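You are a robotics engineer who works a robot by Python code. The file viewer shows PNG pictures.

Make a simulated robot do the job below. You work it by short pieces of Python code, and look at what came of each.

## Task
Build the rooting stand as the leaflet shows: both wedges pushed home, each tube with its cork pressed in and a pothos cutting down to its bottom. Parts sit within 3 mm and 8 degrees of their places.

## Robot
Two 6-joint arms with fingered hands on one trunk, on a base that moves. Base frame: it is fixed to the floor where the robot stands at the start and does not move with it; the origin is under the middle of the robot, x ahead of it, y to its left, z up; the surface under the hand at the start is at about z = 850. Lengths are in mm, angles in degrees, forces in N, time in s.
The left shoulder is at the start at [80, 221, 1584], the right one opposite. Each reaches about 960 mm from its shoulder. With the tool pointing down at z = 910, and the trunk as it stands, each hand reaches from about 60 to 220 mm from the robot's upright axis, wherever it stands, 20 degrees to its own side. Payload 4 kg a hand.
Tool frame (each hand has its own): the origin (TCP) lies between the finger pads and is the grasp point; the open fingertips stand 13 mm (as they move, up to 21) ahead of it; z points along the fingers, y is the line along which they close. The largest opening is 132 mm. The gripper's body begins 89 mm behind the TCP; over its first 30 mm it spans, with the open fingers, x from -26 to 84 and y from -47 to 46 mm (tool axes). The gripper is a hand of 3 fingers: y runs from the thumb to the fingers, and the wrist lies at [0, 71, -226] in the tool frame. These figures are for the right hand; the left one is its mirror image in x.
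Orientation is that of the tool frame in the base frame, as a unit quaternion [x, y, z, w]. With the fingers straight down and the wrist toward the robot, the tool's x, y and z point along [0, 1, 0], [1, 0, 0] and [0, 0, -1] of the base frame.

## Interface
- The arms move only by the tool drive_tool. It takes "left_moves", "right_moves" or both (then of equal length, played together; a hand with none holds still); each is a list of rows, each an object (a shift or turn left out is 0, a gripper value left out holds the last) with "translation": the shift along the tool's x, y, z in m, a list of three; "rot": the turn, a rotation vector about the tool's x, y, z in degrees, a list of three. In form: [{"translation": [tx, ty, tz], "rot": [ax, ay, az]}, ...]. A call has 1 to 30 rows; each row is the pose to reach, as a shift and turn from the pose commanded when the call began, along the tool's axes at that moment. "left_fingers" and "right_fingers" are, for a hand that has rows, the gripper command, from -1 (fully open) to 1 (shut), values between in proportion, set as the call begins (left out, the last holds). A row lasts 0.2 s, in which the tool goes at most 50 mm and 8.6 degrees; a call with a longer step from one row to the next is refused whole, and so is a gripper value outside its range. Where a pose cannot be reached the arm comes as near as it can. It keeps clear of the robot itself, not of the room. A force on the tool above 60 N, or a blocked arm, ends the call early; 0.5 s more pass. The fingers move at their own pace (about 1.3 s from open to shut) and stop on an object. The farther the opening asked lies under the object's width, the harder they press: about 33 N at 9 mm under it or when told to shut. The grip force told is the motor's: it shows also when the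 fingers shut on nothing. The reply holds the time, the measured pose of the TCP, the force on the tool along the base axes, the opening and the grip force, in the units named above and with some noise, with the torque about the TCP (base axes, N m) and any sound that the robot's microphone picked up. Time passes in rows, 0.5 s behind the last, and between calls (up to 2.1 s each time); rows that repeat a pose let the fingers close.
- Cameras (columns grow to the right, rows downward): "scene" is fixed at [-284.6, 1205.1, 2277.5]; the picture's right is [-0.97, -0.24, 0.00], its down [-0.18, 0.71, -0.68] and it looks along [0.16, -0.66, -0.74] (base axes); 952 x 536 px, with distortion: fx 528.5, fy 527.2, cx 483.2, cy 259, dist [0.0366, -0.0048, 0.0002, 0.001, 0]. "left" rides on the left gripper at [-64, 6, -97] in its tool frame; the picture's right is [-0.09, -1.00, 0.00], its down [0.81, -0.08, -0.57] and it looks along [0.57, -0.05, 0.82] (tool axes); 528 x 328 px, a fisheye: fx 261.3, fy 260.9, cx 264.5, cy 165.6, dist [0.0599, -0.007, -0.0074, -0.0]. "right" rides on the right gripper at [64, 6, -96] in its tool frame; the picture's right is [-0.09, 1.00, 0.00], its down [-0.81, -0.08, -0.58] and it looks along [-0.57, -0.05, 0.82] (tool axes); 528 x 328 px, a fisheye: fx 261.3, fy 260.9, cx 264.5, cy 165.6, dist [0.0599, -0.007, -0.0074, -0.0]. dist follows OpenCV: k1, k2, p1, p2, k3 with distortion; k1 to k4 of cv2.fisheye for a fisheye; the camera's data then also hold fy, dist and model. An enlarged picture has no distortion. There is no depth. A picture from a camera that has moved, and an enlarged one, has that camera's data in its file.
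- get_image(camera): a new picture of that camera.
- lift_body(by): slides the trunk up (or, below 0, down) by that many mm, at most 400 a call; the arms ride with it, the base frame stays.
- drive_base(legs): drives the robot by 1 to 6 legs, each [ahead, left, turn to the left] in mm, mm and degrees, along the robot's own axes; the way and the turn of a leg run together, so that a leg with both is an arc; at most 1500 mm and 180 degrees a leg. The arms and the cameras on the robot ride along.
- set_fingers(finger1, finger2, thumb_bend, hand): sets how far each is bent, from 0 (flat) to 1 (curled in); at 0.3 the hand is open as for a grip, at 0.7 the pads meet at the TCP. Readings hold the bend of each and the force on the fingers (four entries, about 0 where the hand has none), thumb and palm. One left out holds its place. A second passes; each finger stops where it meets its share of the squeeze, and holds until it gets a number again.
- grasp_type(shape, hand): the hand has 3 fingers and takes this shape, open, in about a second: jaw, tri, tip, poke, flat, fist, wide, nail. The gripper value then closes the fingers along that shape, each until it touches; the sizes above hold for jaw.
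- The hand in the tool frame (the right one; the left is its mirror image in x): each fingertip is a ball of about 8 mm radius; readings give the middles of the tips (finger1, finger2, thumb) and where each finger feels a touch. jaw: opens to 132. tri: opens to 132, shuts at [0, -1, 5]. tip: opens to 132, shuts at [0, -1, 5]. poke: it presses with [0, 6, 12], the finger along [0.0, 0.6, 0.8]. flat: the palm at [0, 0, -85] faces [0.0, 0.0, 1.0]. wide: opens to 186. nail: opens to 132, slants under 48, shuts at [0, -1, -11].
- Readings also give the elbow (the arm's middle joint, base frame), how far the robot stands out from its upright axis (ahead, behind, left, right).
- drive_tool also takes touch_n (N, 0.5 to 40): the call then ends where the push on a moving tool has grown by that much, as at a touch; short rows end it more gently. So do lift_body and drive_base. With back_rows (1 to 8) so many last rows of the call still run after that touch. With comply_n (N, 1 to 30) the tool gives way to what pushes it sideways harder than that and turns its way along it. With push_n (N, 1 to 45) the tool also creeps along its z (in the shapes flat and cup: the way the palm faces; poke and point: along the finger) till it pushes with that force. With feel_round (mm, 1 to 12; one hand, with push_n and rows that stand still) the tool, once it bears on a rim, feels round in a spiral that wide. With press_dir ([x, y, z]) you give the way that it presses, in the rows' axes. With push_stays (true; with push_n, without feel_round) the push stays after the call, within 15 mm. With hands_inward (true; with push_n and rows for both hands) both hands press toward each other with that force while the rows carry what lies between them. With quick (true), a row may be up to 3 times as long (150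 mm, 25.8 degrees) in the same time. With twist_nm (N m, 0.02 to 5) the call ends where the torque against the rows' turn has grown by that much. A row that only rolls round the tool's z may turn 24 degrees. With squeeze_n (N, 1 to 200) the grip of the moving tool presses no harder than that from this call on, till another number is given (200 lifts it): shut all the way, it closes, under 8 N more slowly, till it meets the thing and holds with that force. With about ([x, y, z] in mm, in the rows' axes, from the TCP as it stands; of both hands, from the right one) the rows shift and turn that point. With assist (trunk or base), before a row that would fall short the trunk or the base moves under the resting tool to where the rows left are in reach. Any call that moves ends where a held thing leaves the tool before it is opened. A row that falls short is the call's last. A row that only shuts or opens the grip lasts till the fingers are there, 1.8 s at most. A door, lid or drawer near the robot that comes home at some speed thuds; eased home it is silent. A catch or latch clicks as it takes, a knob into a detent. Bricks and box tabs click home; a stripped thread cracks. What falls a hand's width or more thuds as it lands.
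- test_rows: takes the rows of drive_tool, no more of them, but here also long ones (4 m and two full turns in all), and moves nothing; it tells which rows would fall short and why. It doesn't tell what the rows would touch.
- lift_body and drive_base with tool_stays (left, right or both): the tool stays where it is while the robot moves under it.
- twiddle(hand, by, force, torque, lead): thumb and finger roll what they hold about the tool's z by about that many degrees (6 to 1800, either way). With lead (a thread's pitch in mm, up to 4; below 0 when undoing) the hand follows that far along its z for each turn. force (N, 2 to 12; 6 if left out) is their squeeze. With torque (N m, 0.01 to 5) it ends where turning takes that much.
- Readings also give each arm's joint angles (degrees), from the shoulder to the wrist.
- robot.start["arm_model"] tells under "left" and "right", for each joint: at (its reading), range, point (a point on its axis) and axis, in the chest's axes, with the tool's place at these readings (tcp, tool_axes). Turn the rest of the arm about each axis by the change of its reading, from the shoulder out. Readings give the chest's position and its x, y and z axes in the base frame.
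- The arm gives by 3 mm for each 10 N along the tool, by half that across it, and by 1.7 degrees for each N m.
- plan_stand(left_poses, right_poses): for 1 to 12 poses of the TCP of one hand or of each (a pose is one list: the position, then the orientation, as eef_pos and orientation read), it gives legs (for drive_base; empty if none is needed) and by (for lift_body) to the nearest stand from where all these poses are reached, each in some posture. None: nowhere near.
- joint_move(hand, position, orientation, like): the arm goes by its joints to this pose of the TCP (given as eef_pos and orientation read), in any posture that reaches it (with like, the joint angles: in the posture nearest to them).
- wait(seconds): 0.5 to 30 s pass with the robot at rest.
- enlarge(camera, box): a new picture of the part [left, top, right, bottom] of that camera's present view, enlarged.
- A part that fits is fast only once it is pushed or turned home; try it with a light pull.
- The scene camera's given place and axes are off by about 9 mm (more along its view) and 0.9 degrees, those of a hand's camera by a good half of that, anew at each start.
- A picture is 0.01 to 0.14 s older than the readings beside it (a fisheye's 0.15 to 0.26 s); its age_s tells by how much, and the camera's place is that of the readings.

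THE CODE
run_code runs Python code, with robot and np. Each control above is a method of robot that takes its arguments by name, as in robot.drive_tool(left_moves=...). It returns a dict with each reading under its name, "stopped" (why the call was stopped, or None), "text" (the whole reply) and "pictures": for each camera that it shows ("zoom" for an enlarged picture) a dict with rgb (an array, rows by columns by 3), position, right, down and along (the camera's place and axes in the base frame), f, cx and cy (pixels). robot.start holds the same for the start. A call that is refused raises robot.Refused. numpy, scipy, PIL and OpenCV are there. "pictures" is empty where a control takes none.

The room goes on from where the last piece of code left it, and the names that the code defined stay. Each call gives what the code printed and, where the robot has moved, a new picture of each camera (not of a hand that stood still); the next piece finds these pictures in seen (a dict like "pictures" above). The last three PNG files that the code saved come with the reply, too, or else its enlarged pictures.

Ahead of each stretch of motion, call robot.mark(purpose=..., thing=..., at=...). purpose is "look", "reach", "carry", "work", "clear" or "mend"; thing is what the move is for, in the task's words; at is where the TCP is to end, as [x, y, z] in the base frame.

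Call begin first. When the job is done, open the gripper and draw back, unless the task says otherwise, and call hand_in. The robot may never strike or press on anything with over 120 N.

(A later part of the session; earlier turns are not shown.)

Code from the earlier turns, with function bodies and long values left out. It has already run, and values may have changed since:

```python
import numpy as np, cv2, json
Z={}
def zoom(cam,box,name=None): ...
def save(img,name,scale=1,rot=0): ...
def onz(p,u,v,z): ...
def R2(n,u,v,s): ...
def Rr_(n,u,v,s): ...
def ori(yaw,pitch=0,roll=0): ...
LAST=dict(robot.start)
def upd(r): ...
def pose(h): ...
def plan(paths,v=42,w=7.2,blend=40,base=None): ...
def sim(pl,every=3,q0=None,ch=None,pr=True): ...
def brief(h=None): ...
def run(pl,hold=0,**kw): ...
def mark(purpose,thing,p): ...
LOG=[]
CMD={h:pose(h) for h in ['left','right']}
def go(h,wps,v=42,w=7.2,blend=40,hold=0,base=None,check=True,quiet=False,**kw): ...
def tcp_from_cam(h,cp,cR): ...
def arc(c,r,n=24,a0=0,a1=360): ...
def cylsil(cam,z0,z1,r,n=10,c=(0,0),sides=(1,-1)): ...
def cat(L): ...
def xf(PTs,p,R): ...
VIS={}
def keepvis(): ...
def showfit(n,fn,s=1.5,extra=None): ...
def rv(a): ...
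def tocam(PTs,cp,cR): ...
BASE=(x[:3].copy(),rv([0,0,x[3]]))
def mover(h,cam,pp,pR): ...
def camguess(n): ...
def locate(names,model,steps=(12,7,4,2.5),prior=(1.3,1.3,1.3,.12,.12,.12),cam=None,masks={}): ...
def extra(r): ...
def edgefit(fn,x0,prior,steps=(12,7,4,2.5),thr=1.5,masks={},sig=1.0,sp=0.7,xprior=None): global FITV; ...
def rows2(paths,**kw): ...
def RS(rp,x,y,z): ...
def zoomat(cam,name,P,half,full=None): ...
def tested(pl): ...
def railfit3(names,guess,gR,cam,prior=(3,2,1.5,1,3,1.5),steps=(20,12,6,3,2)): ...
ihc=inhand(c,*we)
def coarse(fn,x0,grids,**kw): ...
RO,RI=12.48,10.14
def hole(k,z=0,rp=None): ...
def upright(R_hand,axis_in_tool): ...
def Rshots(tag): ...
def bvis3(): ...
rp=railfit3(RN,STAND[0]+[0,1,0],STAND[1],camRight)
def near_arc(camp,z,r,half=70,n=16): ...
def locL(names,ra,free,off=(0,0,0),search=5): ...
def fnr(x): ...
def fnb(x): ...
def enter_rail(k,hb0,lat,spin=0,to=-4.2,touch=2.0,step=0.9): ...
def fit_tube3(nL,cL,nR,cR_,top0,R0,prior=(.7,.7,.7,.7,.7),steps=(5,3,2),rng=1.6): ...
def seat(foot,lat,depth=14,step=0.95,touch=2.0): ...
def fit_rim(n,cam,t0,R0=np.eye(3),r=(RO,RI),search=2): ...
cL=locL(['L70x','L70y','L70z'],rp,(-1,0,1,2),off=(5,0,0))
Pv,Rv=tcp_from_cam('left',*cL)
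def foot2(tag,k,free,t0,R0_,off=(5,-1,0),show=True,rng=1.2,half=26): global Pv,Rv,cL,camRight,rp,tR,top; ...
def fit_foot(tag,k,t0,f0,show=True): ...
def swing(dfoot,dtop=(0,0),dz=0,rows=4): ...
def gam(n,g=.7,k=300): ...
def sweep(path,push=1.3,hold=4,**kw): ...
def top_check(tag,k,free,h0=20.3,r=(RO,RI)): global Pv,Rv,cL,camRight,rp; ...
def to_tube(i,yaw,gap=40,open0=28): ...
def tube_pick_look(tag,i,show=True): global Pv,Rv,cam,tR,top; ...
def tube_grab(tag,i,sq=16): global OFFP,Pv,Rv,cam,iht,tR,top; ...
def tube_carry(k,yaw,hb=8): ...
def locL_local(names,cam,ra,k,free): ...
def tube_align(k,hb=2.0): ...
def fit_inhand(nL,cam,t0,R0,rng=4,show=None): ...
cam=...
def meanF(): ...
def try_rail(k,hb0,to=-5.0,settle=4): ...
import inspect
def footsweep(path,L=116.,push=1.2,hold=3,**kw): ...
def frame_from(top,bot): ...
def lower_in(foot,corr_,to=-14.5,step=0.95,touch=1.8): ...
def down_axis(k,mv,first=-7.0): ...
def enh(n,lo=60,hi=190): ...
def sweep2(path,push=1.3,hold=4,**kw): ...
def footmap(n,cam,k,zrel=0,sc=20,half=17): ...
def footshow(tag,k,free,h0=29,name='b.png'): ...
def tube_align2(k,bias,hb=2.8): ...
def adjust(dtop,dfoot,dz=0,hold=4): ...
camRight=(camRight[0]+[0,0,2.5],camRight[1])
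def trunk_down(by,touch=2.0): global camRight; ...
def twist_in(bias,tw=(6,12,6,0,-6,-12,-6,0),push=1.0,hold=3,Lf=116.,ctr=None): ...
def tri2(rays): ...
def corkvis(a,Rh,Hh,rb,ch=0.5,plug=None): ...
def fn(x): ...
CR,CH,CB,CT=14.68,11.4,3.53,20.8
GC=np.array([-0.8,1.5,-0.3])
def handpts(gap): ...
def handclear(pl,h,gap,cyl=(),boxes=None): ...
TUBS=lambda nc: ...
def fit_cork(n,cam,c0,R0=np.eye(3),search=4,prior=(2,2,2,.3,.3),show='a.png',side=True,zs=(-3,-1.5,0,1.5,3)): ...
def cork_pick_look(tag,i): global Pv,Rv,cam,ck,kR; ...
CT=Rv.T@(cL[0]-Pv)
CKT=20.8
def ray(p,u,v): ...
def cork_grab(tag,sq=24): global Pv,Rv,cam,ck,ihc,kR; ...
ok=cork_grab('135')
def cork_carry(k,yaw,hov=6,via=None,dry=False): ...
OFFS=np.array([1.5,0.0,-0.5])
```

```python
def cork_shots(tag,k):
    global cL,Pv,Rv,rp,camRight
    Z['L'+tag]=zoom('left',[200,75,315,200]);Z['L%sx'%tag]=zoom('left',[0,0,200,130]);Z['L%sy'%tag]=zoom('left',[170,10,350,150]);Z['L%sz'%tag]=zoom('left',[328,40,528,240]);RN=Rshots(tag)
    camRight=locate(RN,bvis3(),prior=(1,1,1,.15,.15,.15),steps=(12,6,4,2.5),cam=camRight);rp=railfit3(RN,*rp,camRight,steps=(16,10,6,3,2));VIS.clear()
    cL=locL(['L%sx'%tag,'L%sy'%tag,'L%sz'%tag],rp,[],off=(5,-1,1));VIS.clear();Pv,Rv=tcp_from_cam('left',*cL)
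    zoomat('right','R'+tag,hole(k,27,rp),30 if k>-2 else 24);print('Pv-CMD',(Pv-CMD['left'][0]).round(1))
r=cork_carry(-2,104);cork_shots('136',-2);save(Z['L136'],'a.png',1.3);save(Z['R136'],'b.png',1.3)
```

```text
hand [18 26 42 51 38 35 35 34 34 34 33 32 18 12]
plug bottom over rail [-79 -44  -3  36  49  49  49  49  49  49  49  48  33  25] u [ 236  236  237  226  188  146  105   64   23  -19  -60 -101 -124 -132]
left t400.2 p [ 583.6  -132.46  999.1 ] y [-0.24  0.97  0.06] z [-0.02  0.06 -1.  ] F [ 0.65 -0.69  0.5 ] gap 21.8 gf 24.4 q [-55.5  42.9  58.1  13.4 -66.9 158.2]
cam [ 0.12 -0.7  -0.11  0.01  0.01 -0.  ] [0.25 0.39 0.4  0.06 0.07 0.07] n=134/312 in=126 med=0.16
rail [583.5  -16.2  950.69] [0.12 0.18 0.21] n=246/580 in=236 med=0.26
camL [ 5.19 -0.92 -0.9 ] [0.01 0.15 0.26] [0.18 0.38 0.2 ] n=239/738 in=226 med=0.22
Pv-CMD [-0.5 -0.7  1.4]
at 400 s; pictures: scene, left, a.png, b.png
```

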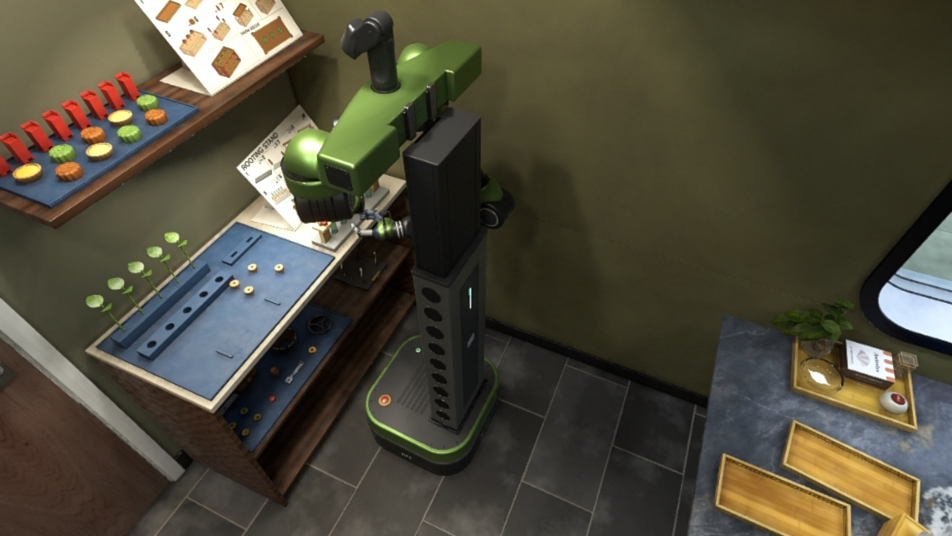

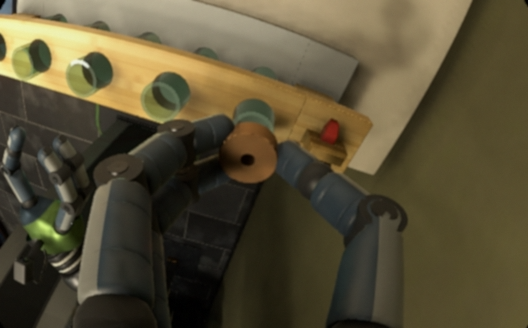

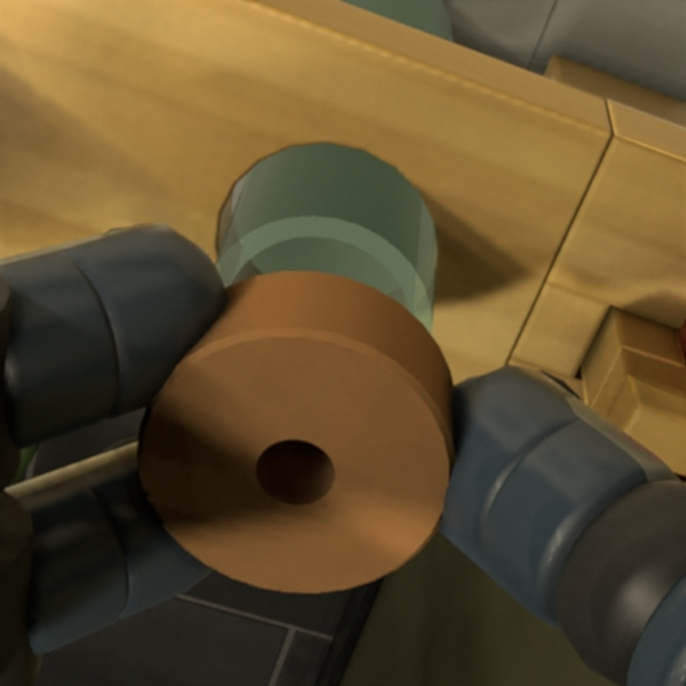

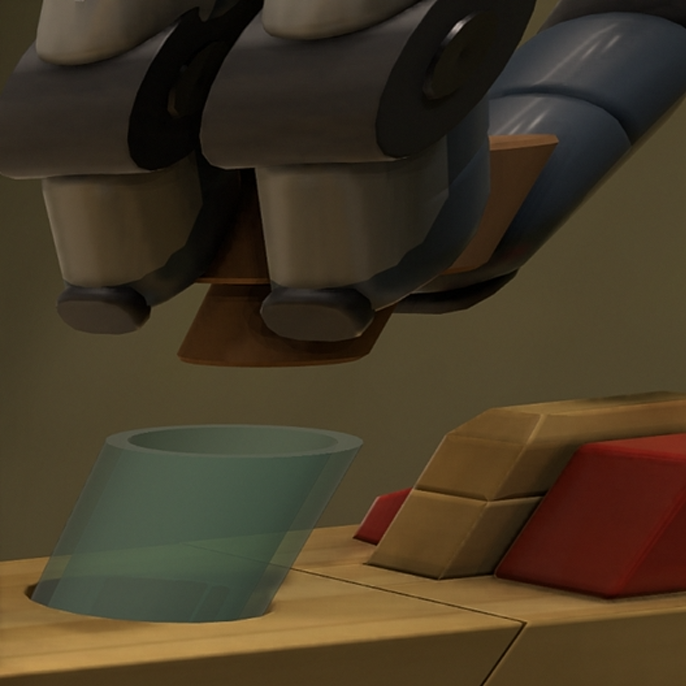

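```python
PR=9.4
def cork_tube(tag,k,ih,show=True,gapvis=True,t0=None):
    global ck,kR,tt,cL,Pv,Rv
    nL,nR='L'+tag,'R'+tag
    ck,kR=fit_cork(nL,cL,Pv+Rv@ih[0],Rv@ih[1],search=1.5,prior=(2,2,2,2,2),show=None,zs=(-1,0,1))
    t0=hole(k,20,rp) if t0 is None else t0
    def fn(x):
        t=t0+x[:3];cp=cL[0]+x[3:6];a=cp-t;az=np.degrees(np.arctan2(a[1],a[0]));b=camRight[0]-t;bz=np.degrees(np.arctan2(b[1],b[0]));c=ck+x[3:6];bb=kR.T@(camRight[0]-c)
        mL=cat([xf(cat([arc((0,0,0),RO,14,az-48,az+48),arc((0,0,0),RI,12,az-45,az+45)]),t,np.eye(3)),xf(arc((0,0,0),13.2,14,az-60,az+60),hole(k,0,rp),np.eye(3))])
        mR=[xf(cat([arc((0,0,0),RO,30),arc((0,0,0),RI,24),cylsil(b,-15,-2,RO,8)]),t,np.eye(3))]
        if gapvis: mR.append(xf(cat([near_arc(bb,-CKT,PR-0.7,70,14),cylsil(bb,-CKT+1.2,-CH-1,PR,6)]),c,kR))
        return {nL:tocam(mL,cp,cL[1]),nR:tocam(cat(mR),*camRight)}
    g=np.arange(-1.5,1.6,.5);x0,s=coarse(fn,np.zeros(6),{0:g,1:g})
    x,sd,info=edgefit(fn,x0,[1.5,1.5,.5,1,1,1],steps=(12,7,4,2.5),thr=0.7);keepvis()
    if show: showfit(nL,'a.png',1.2);showfit(nR,'b.png',1.2)
    VIS.clear();tt=t0+x[:3];cL=(cL[0]+x[3:6],cL[1]);ck=ck+x[3:6];Pv,Rv=tcp_from_cam('left',*cL)
    pb=ck-kR[:,2]*CKT;print('fit',x.round(2),sd.round(2),info);print('plug bottom - tube top',(pb-tt).round(2),'axis',kR[:,2].round(3),'tube rel hole',(tt-hole(k,0,rp)).round(2))
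    return (Rv.T@(ck-Pv),Rv.T@kR)
ih=cork_tube('136',-2,ihc);print(ih[0],ih[1][:,2])
```

```text
cork [ 586.06 -129.95  998.32] [ 0.01 -0.01  1.  ] [0.07 0.02 0.12 0.23 0.15] n=78/80 in=73 med=0.22
fit [-1.3   0.9  -0.45  0.14  0.03  1.17] [0.06 0.07 0.02 0.04 0.05 0.03] n=118/136 in=98 med=0.37
plug bottom - tube top [ 2.29 -2.07  8.7 ] axis [ 0.01 -0.01  1.  ] tube rel hole [-1.24  0.85 19.55]
[-0.04  2.54 -1.41] [ 0.    0.05 -1.  ]
at 400 s; pictures: a.png, b.png
```

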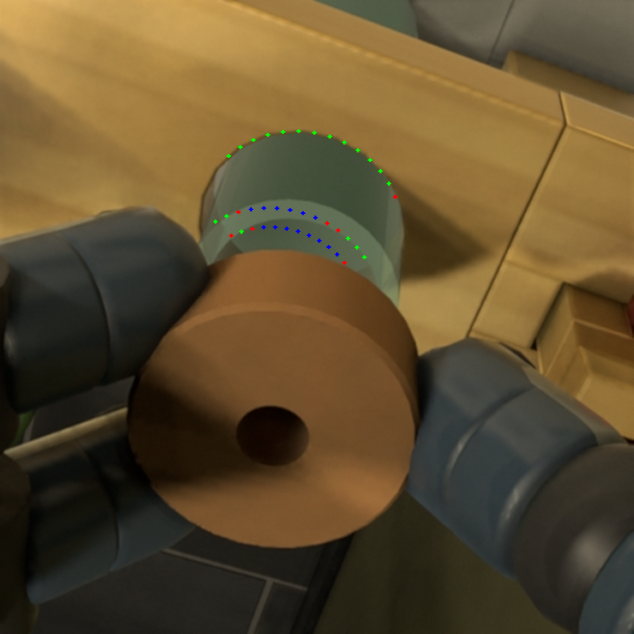

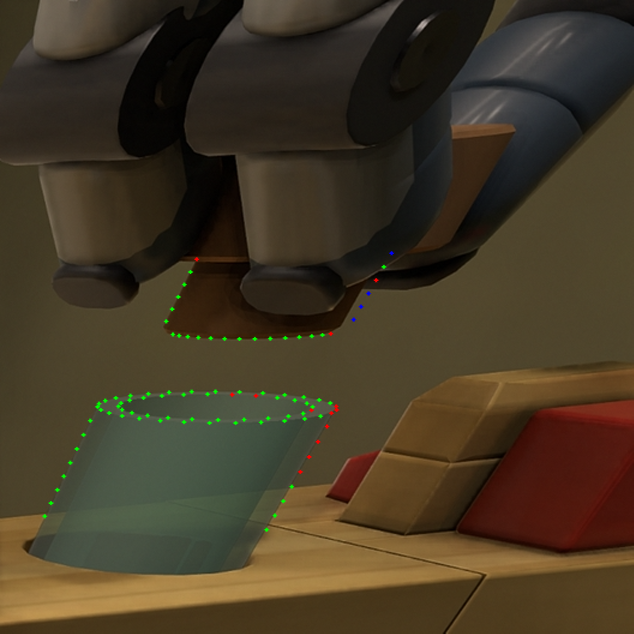

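```python
PR=8.9
def cork_tube(tag,k,ih,show=True,gapvis=True):
    global ck,kR,tt,cL,Pv,Rv
    nL,nR='L'+tag,'R'+tag
    ck,kR=fit_cork(nL,cL,Pv+Rv@ih[0],Rv@ih[1],search=1.5,prior=(2,2,2,2,2),show=None,zs=(-1,0,1))
    t0=hole(k,19.8,rp)
    def fn(x,right=True):
        t=t0+x[:3];cp=cL[0]+x[3:6];a=cp-t;az=np.degrees(np.arctan2(a[1],a[0]));b=camRight[0]-t;c=ck+x[3:6];bb=kR.T@(camRight[0]-c)
        mL=cat([xf(cat([arc((0,0,0),RO,20,az-55,az+55),arc((0,0,0),RI,16,az-48,az+48)]),t,np.eye(3)),xf(arc((0,0,0),13.2,20,az-65,az+65),hole(k,0,rp),np.eye(3))])
        D={nL:tocam(mL,cp,cL[1])}
        if right:
            mR=[xf(cat([arc((0,0,0),RO,30),arc((0,0,0),RI,24),cylsil(b,-15,-2,RO,8)]),t,np.eye(3))]
            if gapvis: mR.append(xf(cat([near_arc(bb,-CKT,PR+x[6]-0.5,70,14),cylsil(bb,-CKT+1.2,-CH-1,PR+x[6],6)]),c+[0,0,x[7]],kR))
            D[nR]=tocam(cat(mR),*camRight)
        return D
    g=np.arange(-1.5,1.6,.5);x0,s=coarse(lambda x:fn(x,False),np.zeros(8),{0:g,1:g})
    x,sd,info=edgefit(lambda x:fn(x,False),x0,[1.5,1.5,.1,1,1,.1,.1,.1],steps=(7,4,2.5),thr=0.7);print('left only',x.round(2),info,'plug-tube',(ck+x[3:6]-kR[:,2]*CKT-t0-x[:3]).round(2))
    x,sd,info=edgefit(fn,x,[1,1,.5,1,1,1,.3,.7],steps=(12,7,4,2.5),thr=0.7);keepvis()
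    if show: showfit(nL,'a.png',1.2);showfit(nR,'b.png',1.2)
    VIS.clear();tt=t0+x[:3];cL=(cL[0]+x[3:6],cL[1]);ck=ck+x[3:6];Pv,Rv=tcp_from_cam('left',*cL)
    pb=ck-kR[:,2]*CKT;print('fit',x.round(2),sd.round(2),info);print('plug bottom - tube top',(pb-tt).round(2),'axis',kR[:,2].round(3),'tube rel hole',(tt-hole(k,0,rp)).round(2))
    return (Rv.T@(ck-Pv),Rv.T@kR)
cL=(cL[0]-[0.14,0.03,1.17],cL[1]);Pv,Rv=tcp_from_cam('left',*cL)
ih=cork_tube('136',-2,ihc);print(ih[0],ih[1][:,2])
```

```text
cork [ 586.07 -129.95  998.32] [ 0.01 -0.01  1.  ] [0.07 0.02 0.12 0.23 0.15] n=78/80 in=73 med=0.22
left only [ 0.63 -0.68 -0.01 -0.33 -0.02  0.    0.    0.  ] n=56/56 in=54 med=0.13 plug-tube [-0.11 -0.55  7.28]
fit [ 0.28 -0.55 -0.58  0.46  0.3   1.96  0.06 -0.82] [0.04 0.04 0.02 0.05 0.04 0.13 0.03 0.13] n=152/152 in=142 med=0.18
plug bottom - tube top [ 1.03 -0.35  9.82] axis [ 0.01 -0.01  1.  ] tube rel hole [ 0.34 -0.6  19.22]
[-0.04  2.54 -1.41] [ 0.    0.05 -1.  ]
at 400 s; pictures: a.png, b.png
```

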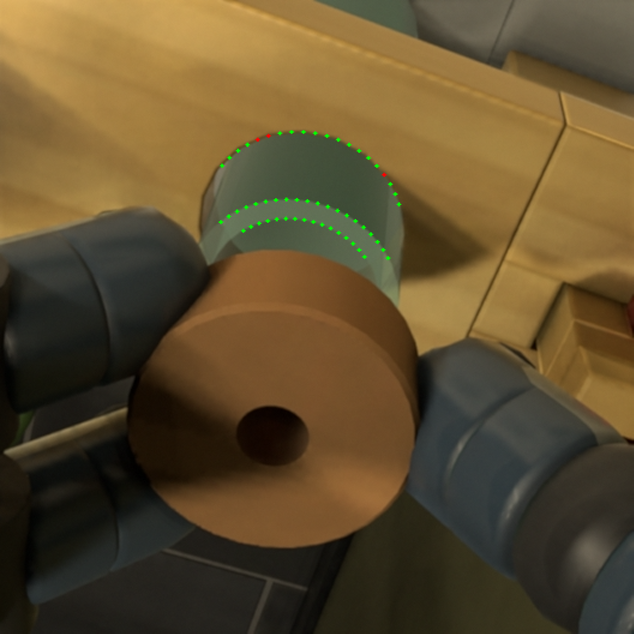

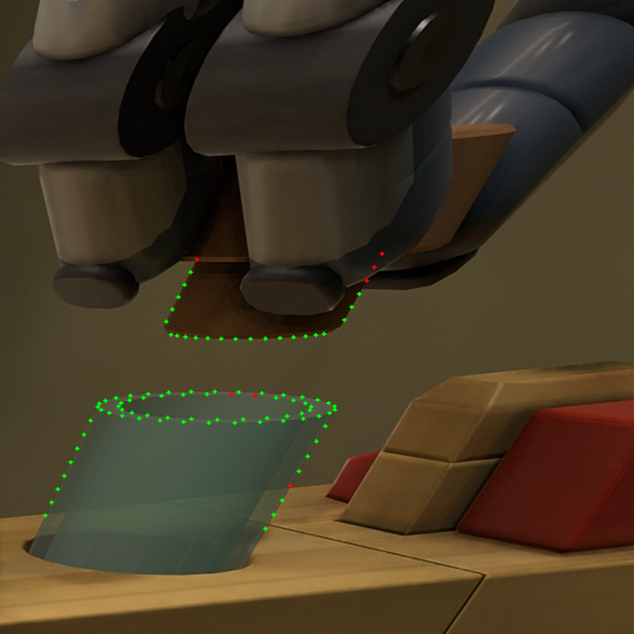

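```python
def cork_lower(lat,gap,touch=3.0):
    p0,R0=CMD['left'];ds=list(np.linspace(0,gap-1,4)[1:])+list(np.arange(gap+0.3,gap+11.5,1.3))
    W=[(p0+np.array([lat[0],lat[1],-d_]),R0) for d_ in ds];b=pose('left')[0]
    r=rows2({'left':W},touch_n=touch);brief('left');d=pose('left')[0]-b
    if r['stopped']: CMD['left']=(p0+[lat[0],lat[1],d[2]],R0)
    print(r['stopped'],'went',d.round(2),'depth in tube %.1f'%(-d[2]-gap),LAST.get('sound'));return r
r=cork_lower((-0.7,0.3),9.0);zoomat('right','R137',hole(-2,24,rp),20);print(r['text'][-400:])
```

```text
>> ["stopped in row 7 (left hand): the force on the tool changed by as much as was asked; the commanded pose now lies on the row's line, as far along as the tool got"]
left t402.1 p [ 585.58 -132.16  989.6 ] y [-0.24  0.97  0.06] z [-0.02  0.06 -1.  ] F [ 0.69 -0.37  1.7 ] gap 21.8 gf 24.1 q [-55.5  42.9  56.7  13.5 -65.4 157.9]
stopped in row 7 (left hand): the force on the tool changed by as much as was asked; the commanded pose now lies on the row's line, as far along as the tool got went [ 1.98  0.3  -9.5 ] depth in tube 0.5 None
own, up): [-703.0, 137.0]
robot x, y, heading: [176.3, 186.3, -11.3]
stands out: [538.0, 290.0, 320.0, 418.0]
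chest position: [177.4, 185.0, 1449.7]
chest axes: [[0.9806, -0.1959, -0.0009], [0.1959, 0.9806, 0.0014], [0.0006, -0.0015, 1.0]]
stopped in row 7 (left hand): the force on the tool changed by as much as was asked; the commanded pose now lies on the row's line, as far along as the tool got
at 402 s; pictures: scene, left, 1135_zoom.png
```

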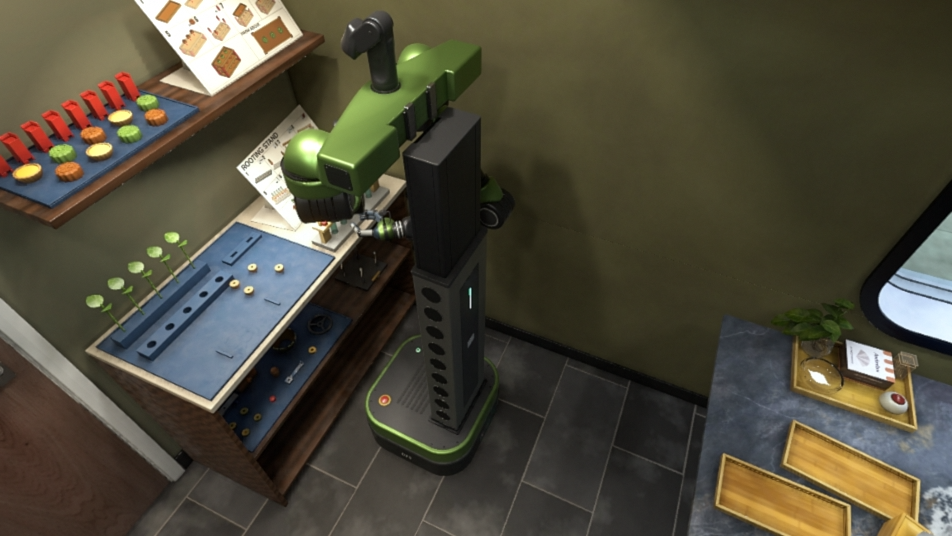

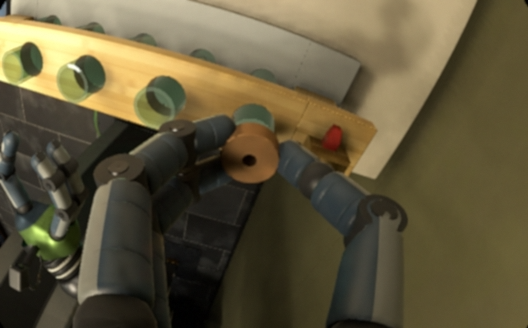

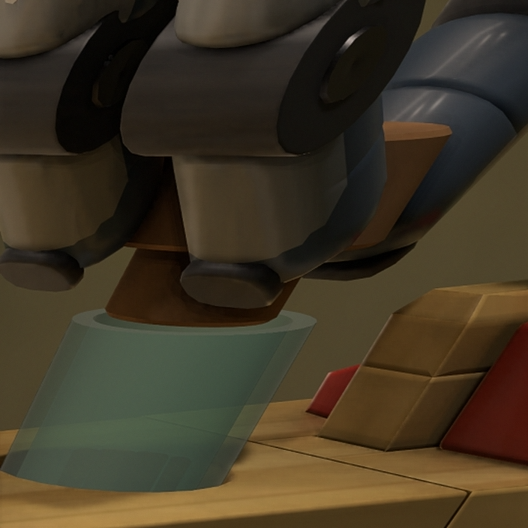

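```python
cork_shots('138',-2)
print(meanF())
ck,kR=fit_cork('L138',cL,Pv+Rv@ih[0],Rv@ih[1],search=1.5,prior=(2,2,2,2,2),show='a.png',zs=(-1,0,1))
zoomat('right','R138',hole(-2,20,rp),14);save(gam('R138',0.6,330),'b.png',1.5)
print('plug bottom rel hole',(ck-kR[:,2]*CKT-hole(-2,0,rp)).round(2),'tube before',(tt-hole(-2,0,rp)).round(2))
```

```text
cam [-0.46  0.13  0.2   0.01 -0.    0.04] [0.25 0.39 0.4  0.06 0.07 0.07] n=135/312 in=121 med=0.16
rail [583.44 -16.6  950.77] [0.15 0.19 0.22] n=245/580 in=232 med=0.26
camL [ 4.54 -1.07  0.27] [ 0.17 -0.06  0.26] [0.17 0.36 0.19] n=229/738 in=213 med=0.27
Pv-CMD [-0.4 -1.9  1.3]
[ 0.01 -0.17 -0.19]
cork [ 585.42 -131.74  988.68] [-0.01 -0.04  1.  ] [0.07 0.02 0.12 0.23 0.15] n=78/80 in=75 med=0.27
plug bottom rel hole [ 0.65 -2.04 17.43] tube before [ 0.37 -0.19 19.2 ]
at 402 s; pictures: a.png, b.png
```

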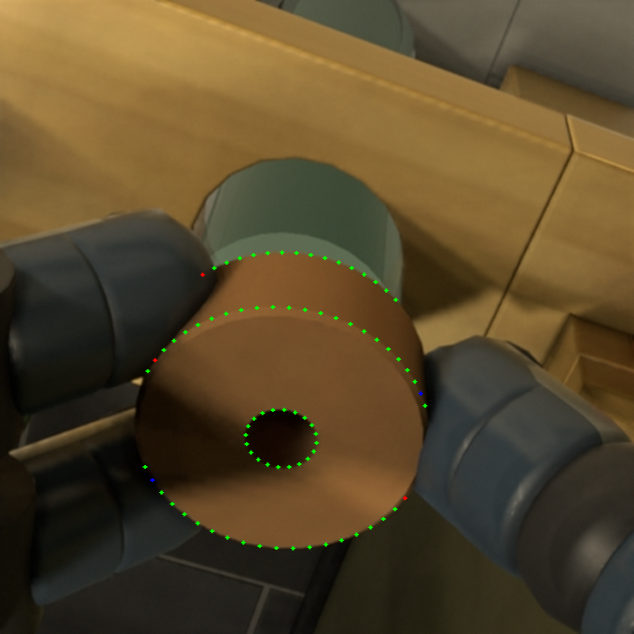

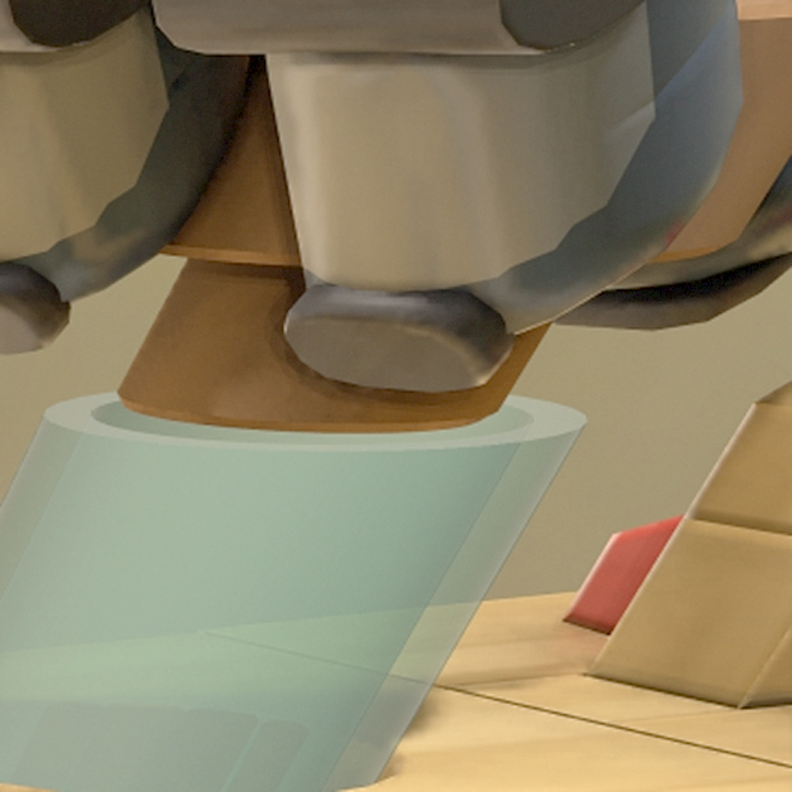

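```python
def cork_tube2(tag,k,show=True):
    global ck,kR,tt,cL,Pv,Rv
    nL,nR='L'+tag,'R'+tag;t0=hole(k,19.4,rp)
    def fn(x,right=True):
        t=t0+x[:3];cp=cL[0]+x[3:6];a=cp-t;az=np.degrees(np.arctan2(a[1],a[0]));b=camRight[0]-t;bz=np.degrees(np.arctan2(b[1],b[0]));c=ck+x[3:6];bb=kR.T@(camRight[0]-c)
        mL=cat([xf(cat([arc((0,0,0),RO,20,az-45,az+45),cylsil(a,-16,-7,RO,6)]),t,np.eye(3)),xf(arc((0,0,0),13.2,24,az-80,az+80),hole(k,0,rp),np.eye(3))])
        D={nL:tocam(mL,cp,cL[1])}
        if right:
            mR=[xf(cat([arc((0,0,0),RO,30,bz-120,bz+120),arc((0,0,0),RI,24,bz-110,bz+110),cylsil(b,-12,-2,RO,8)]),t,np.eye(3))]
            mR.append(xf(cat([cylsil(bb,-CKT+1.2,-CH-1.5,PR+x[6],6)]),c+[0,0,x[7]],kR))
            D[nR]=tocam(cat(mR),*camRight)
        return D
    g=np.arange(-1.5,1.6,.5);x0,s=coarse(lambda x:fn(x,False),np.zeros(8),{3:g,4:g})
    x,sd,info=edgefit(lambda x:fn(x,False),x0,[1.5,1.5,.1,1,1,.1,.1,.1],steps=(7,4,2.5),thr=0.7);print('left only',x.round(2),info,'plug-tube',(ck+x[3:6]-kR[:,2]*CKT-t0-x[:3]).round(2))
    x,sd,info=edgefit(fn,x,[1,1,.5,1,1,1,.1,.7],steps=(20,12,7,4,2.5),thr=0.7);keepvis()
    if show: showfit(nL,'a.png',1.2);showfit(nR,'b.png',1.2)
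    VIS.clear();tt=t0+x[:3];cL=(cL[0]+x[3:6],cL[1]);ck=ck+x[3:6];Pv,Rv=tcp_from_cam('left',*cL)
    pb=ck-kR[:,2]*CKT;print('fit',x.round(2),sd.round(2),info);print('plug bottom - tube top',(pb-tt).round(2),'axis',kR[:,2].round(3),'tube rel hole',(tt-hole(k,0,rp)).round(2))
PR=8.96;cork_tube2('138',-2)
```

```text
left only [ 0.51 -0.59 -0.01 -0.3   0.72  0.03  0.    0.  ] n=51/56 in=43 med=0.30 plug-tube [-0.22 -0.68 -1.93]
fit [ 0.25 -0.61 -0.25  0.74  0.92  2.6   0.03  0.28] [0.03 0.03 0.01 0.04 0.03 0.1  0.02 0.69] n=128/138 in=115 med=0.24
plug bottom - tube top [ 1.08 -0.46  0.88] axis [-0.01 -0.04  1.  ] tube rel hole [ 0.31 -0.66 19.15]
at 402 s; pictures: a.png, b.png
```

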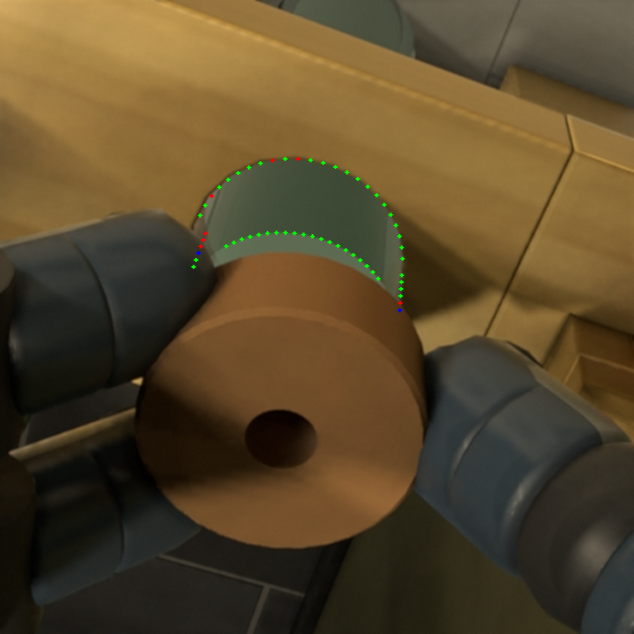

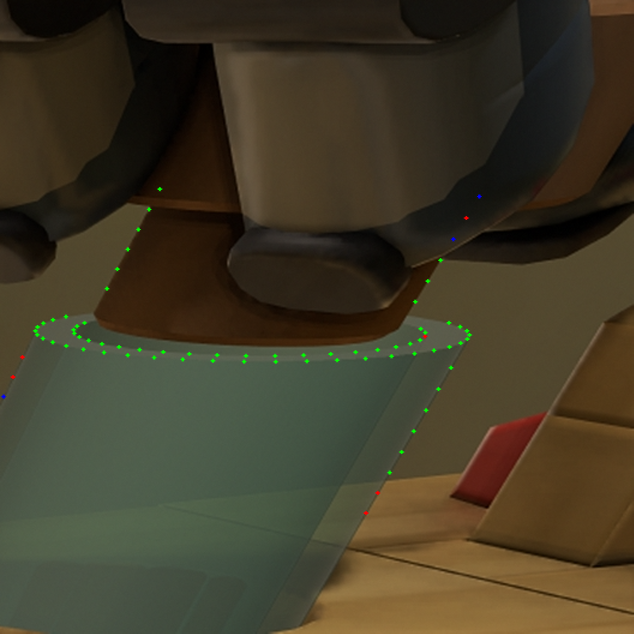

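```python
def cork_goal(k,bot,tilt=1.0):
    """pose of the cork's top with its plug's bottom at bot, upright"""
    w=np.cross(kR[:,2],[0,0,1.])*tilt;R=rv(np.degrees(w))@kR;return bot+R[:,2]*CKT,R
mv=mover('left',cL,ck,kR);pb=ck-kR[:,2]*CKT;b0=pb+[-1.0,0.6,0];b=pose('left')[0]
W=[mv(*cork_goal(-2,b0+[0,0,0.6]))]*3+[mv(*cork_goal(-2,b0+[0,0,-d_])) for d_ in np.arange(0.4,11,1.0)]
r=rows2({'left':W},touch_n=3.0);brief('left');d=pose('left')[0]-b;print(r['stopped'],d.round(2))
if r['stopped']: CMD['left']=(W[0][0]+[0,0,-0.6+d[2]],W[0][1])
zoomat('right','R139',hole(-2,22,rp),16);save(gam('R139',0.6,330),'b.png',1.2)
```

```text
>> ['heard: snap', "stopped in row 14 (left hand): the force on the tool changed by as much as was asked; the commanded pose now lies on the row's line, as far along as the tool got"]
left t405.8 p [ 583.51 -131.05  983.5 ] y [-0.24  0.97  0.03] z [-0.03  0.02 -1.  ] F [-0.16 -0.24  0.4 ] gap 21.8 gf 24.0 q [-54.8  41.4  57.6  15.8 -63.8 156.9]
stopped in row 14 (left hand): the force on the tool changed by as much as was asked; the commanded pose now lies on the row's line, as far along as the tool got [-2.06  1.11 -6.1 ]
at 406 s; pictures: scene, left, b.png
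```

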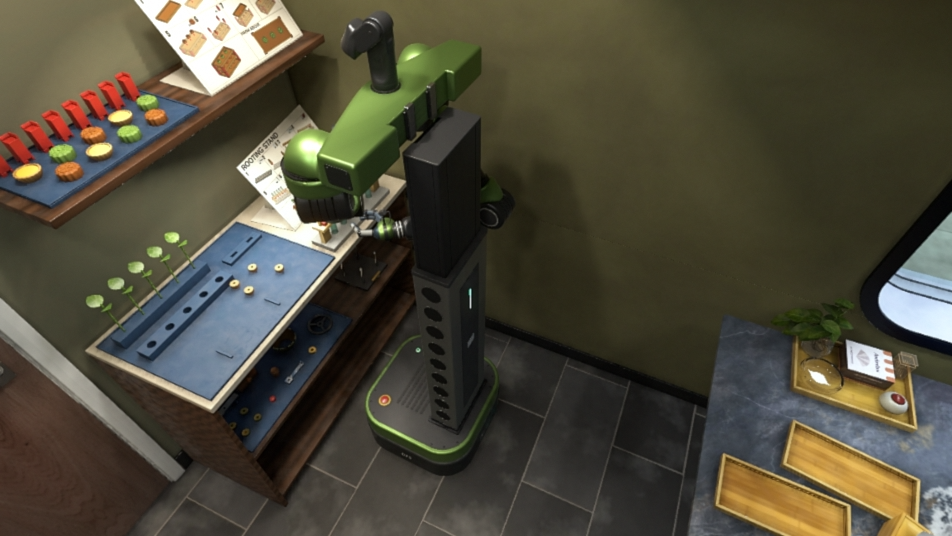

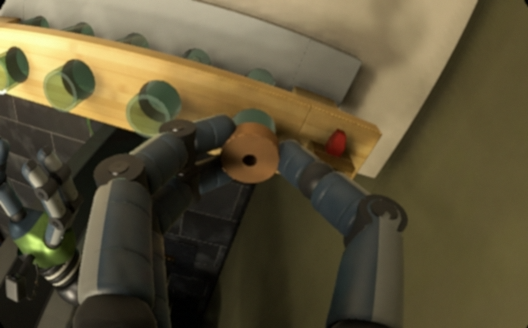

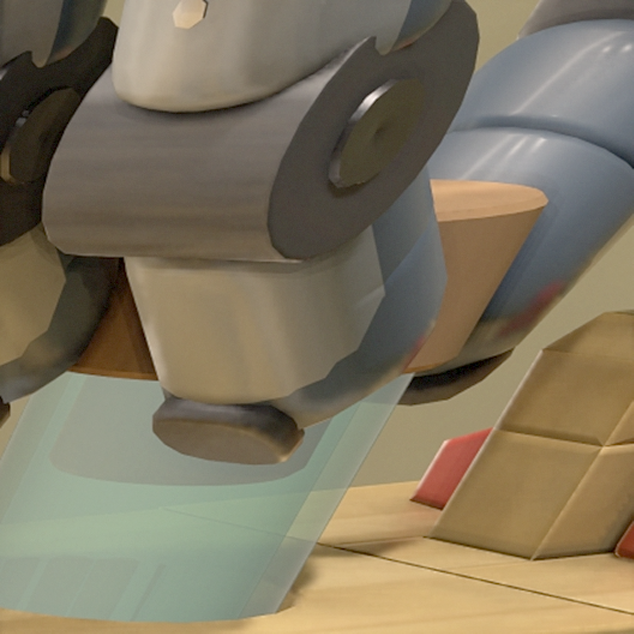

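```python
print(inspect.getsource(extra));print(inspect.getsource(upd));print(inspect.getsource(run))
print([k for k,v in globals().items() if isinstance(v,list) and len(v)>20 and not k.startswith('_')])
print(r['text'][:200],[l for l in r['text'].split('\n') if 'heard' in l])
zoomat('right','R140a',RS(rp,-8,-160,8),16);zoomat('right','R140b',RS(rp,-8,160,8),34)
save(gam('R140a',0.6,330),'a.png',1.2);save(gam('R140b',0.6,330),'b.png',1.2)
zoomat('left','L140',RS(rp,0,-160,8),45);save(gam('L140',0.7,330),'c.png',1.2)
```

```text
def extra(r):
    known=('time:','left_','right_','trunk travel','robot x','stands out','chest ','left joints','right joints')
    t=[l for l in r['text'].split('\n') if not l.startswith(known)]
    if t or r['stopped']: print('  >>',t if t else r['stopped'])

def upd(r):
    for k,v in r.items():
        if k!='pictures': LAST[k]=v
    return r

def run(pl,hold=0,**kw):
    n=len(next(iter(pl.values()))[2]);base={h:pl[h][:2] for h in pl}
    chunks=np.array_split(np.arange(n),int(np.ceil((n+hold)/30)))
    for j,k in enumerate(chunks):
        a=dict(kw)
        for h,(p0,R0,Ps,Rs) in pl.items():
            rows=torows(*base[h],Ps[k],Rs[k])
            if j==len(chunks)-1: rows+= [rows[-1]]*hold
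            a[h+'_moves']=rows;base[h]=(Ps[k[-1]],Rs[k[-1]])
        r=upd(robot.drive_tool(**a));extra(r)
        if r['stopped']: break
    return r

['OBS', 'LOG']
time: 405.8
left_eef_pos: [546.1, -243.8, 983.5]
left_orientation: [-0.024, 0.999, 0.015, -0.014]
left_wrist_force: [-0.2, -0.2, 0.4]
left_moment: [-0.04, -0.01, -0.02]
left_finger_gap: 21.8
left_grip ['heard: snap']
at 406 s; pictures: a.png, b.png, c.png
```

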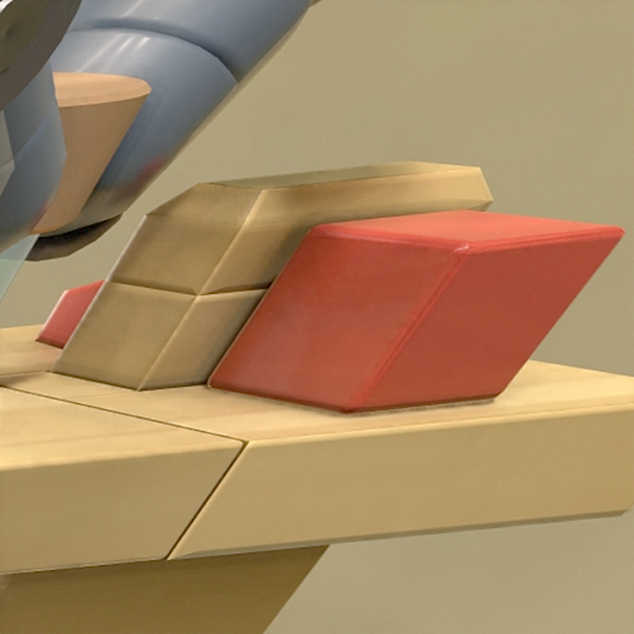

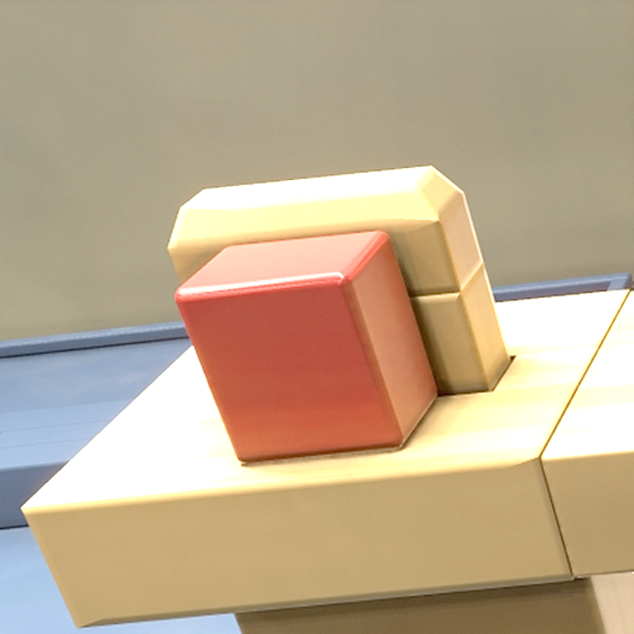

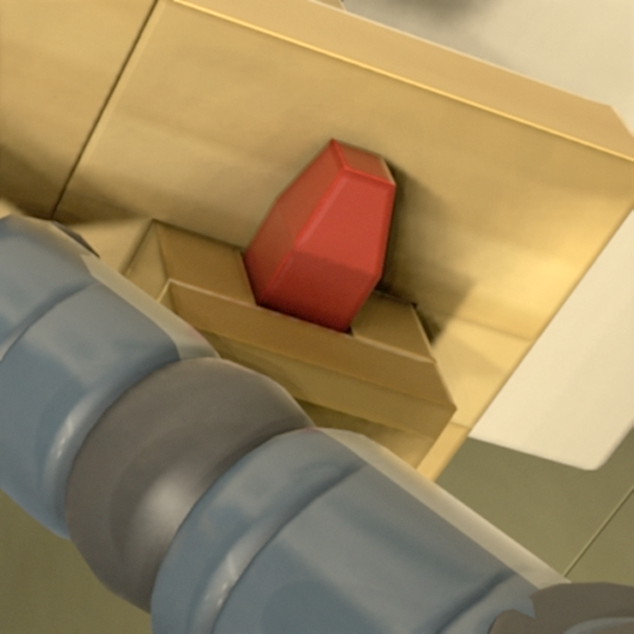

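```python
print(len(LOG),LOG[-1] if len(str(LOG[-1]))<600 else str(LOG[-1])[:600]);print([k for k in Z if not k[1:2].isdigit()][:200])
f=robot.get_image(camera='right')['pictures']['right'];save(f,'a.png',2)
```

```text
31 {'h': 'left', 'tag': '', 't': 216.1, 'cmd': (array([ 576.31, -129.2 , 1061.72]), array([[-0.95, -0.31,  0.06],
       [-0.31,  0.95, -0.01],
       [-0.05, -0.03, -1.  ]])), 'P': array([ 579.71, -129.88, 1066.9 ]), 'R': array([[-0.95, -0.31,  0.06],
       [-0.32,  0.95, -0.02],
       [-0.06, -0.04, -1.  ]]), 'cp': array([ 631.2 , -102.46, 1166.2 ]), 'cR': array([[ 0.4 , -0.79, -0.47],
       [-0.92, -0.32, -0.24],
       [ 0.04,  0.53, -0.85]]), 'q': array([-56.8,  39.2,   0. ,  74.6,   8. , -72.2, 164.3]), 'F': array([0.3, 0.6, 0. ])}
['lf_above', 'lf_fin', 'lf_c', 'L_post', 'L_wedge', 'L_cork', 'S_wedge', 'S_post', 'S_tubes', 'lf_d', 'S_shelf', 'R_base', 'L_tubes', 'L_rail', 'R_near', 'R_wide', 'L_E', 'S_base', 'L_wedge2', 'Rw20', 'Rl1', 'Rl2']
at 406 s; pictures: a.png
```

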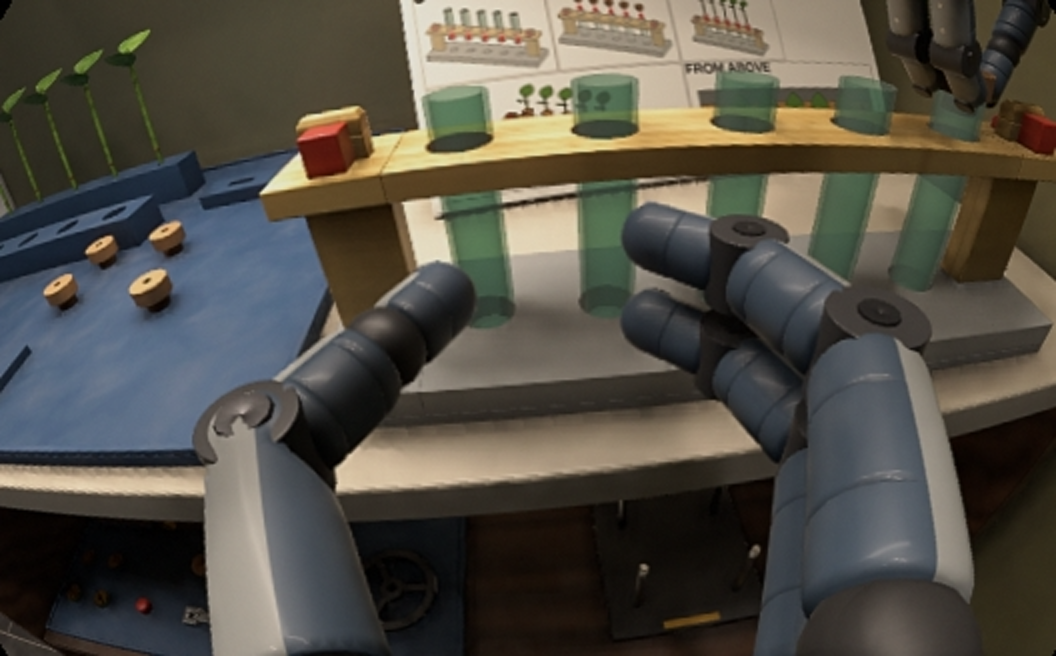

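```python
for n,fn_ in zip(['lf_c','lf_d','lf_fin'],['a.png','b.png','c.png']): print(n,Z[n]['rgb'].shape);save(Z[n],fn_,1.3)
```

```text
lf_c (528, 528, 3)
lf_d (528, 528, 3)
lf_fin (528, 528, 3)
at 406 s; pictures: a.png, b.png, c.png
```

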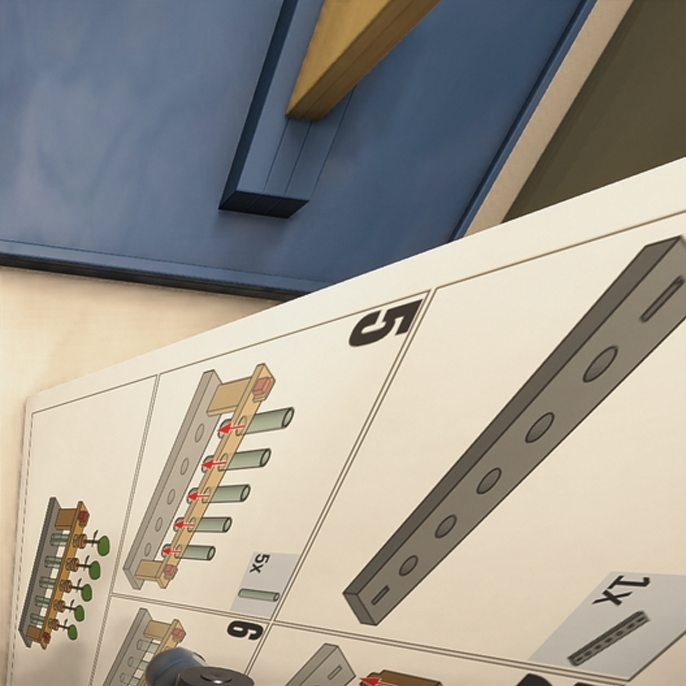

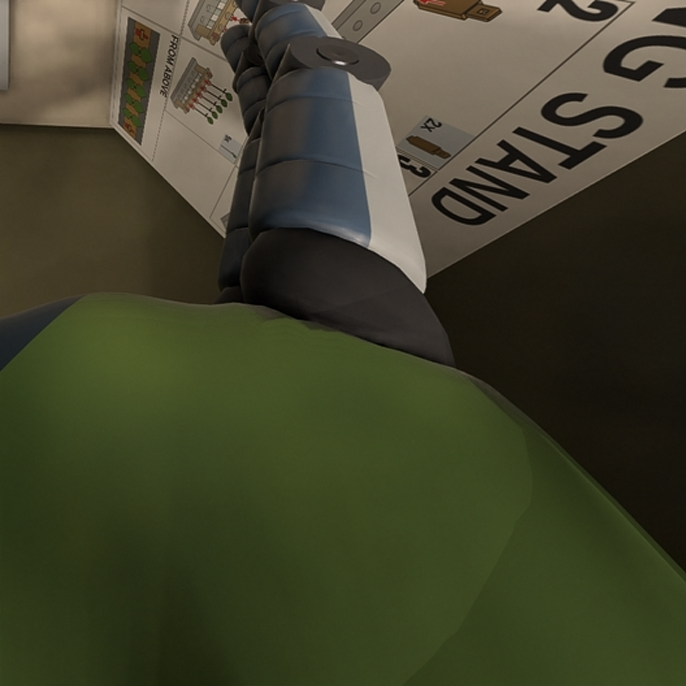

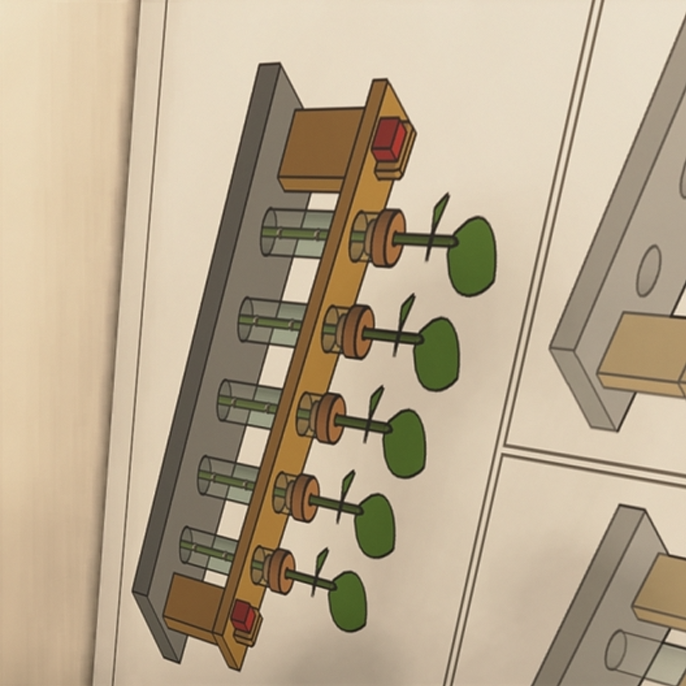

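```python
p0,R0=CMD['left'];mark('work','cork 1',p0)
b=pose('left')[0];r=rows2({'left':[(p0,R0)]*4},push_n=9);brief('left');d=pose('left')[0]-b;print(d.round(2),meanF())
zoomat('right','R141',RS(BASE,0,-112.3,6),18);zoomat('right','R141t',hole(-2,22,rp),16)
CMD['left']=(p0+[0,0,d[2]],R0);p1=CMD['left'][0]
r=rows2({'left':[(p1+[0,0,3.0],R0),(p1+[0,0,5.5],R0)]+[(p1+[0,0,5.5],R0)]*2});brief('left');print(meanF())
zoomat('right','R142',RS(BASE,0,-112.3,6),18);zoomat('right','R142t',hole(-2,22,rp),16)
save(np.vstack([np.hstack([gam('R141t',.6,330),gam('R142t',.6,330)]),np.hstack([gam('R141',.6,330),gam('R142',.6,330)])]),'a.png',0.9)
```

```text
left t406.8 p [ 584.22 -131.01  981.3 ] y [-0.24  0.97  0.03] z [-0.03  0.02 -1.  ] F [-1.04  0.1   9.1 ] gap 21.9 gf 23.8 q [-54.8  41.3  57.5  15.8 -63.4 156.8]
[ 0.71  0.04 -2.2 ] [-0.26 -0.    6.2 ]
left t407.6 p [ 582.59 -131.03  982.2 ] y [-0.24  0.97  0.03] z [-0.03  0.02 -1.  ] F [-0.59 -0.12  1.  ] gap 21.8 gf 24.2 q [-54.8  41.   58.2  15.8 -63.8 156.9]
[-0.32 -0.36  1.98]
at 408 s; pictures: scene, a.png
```

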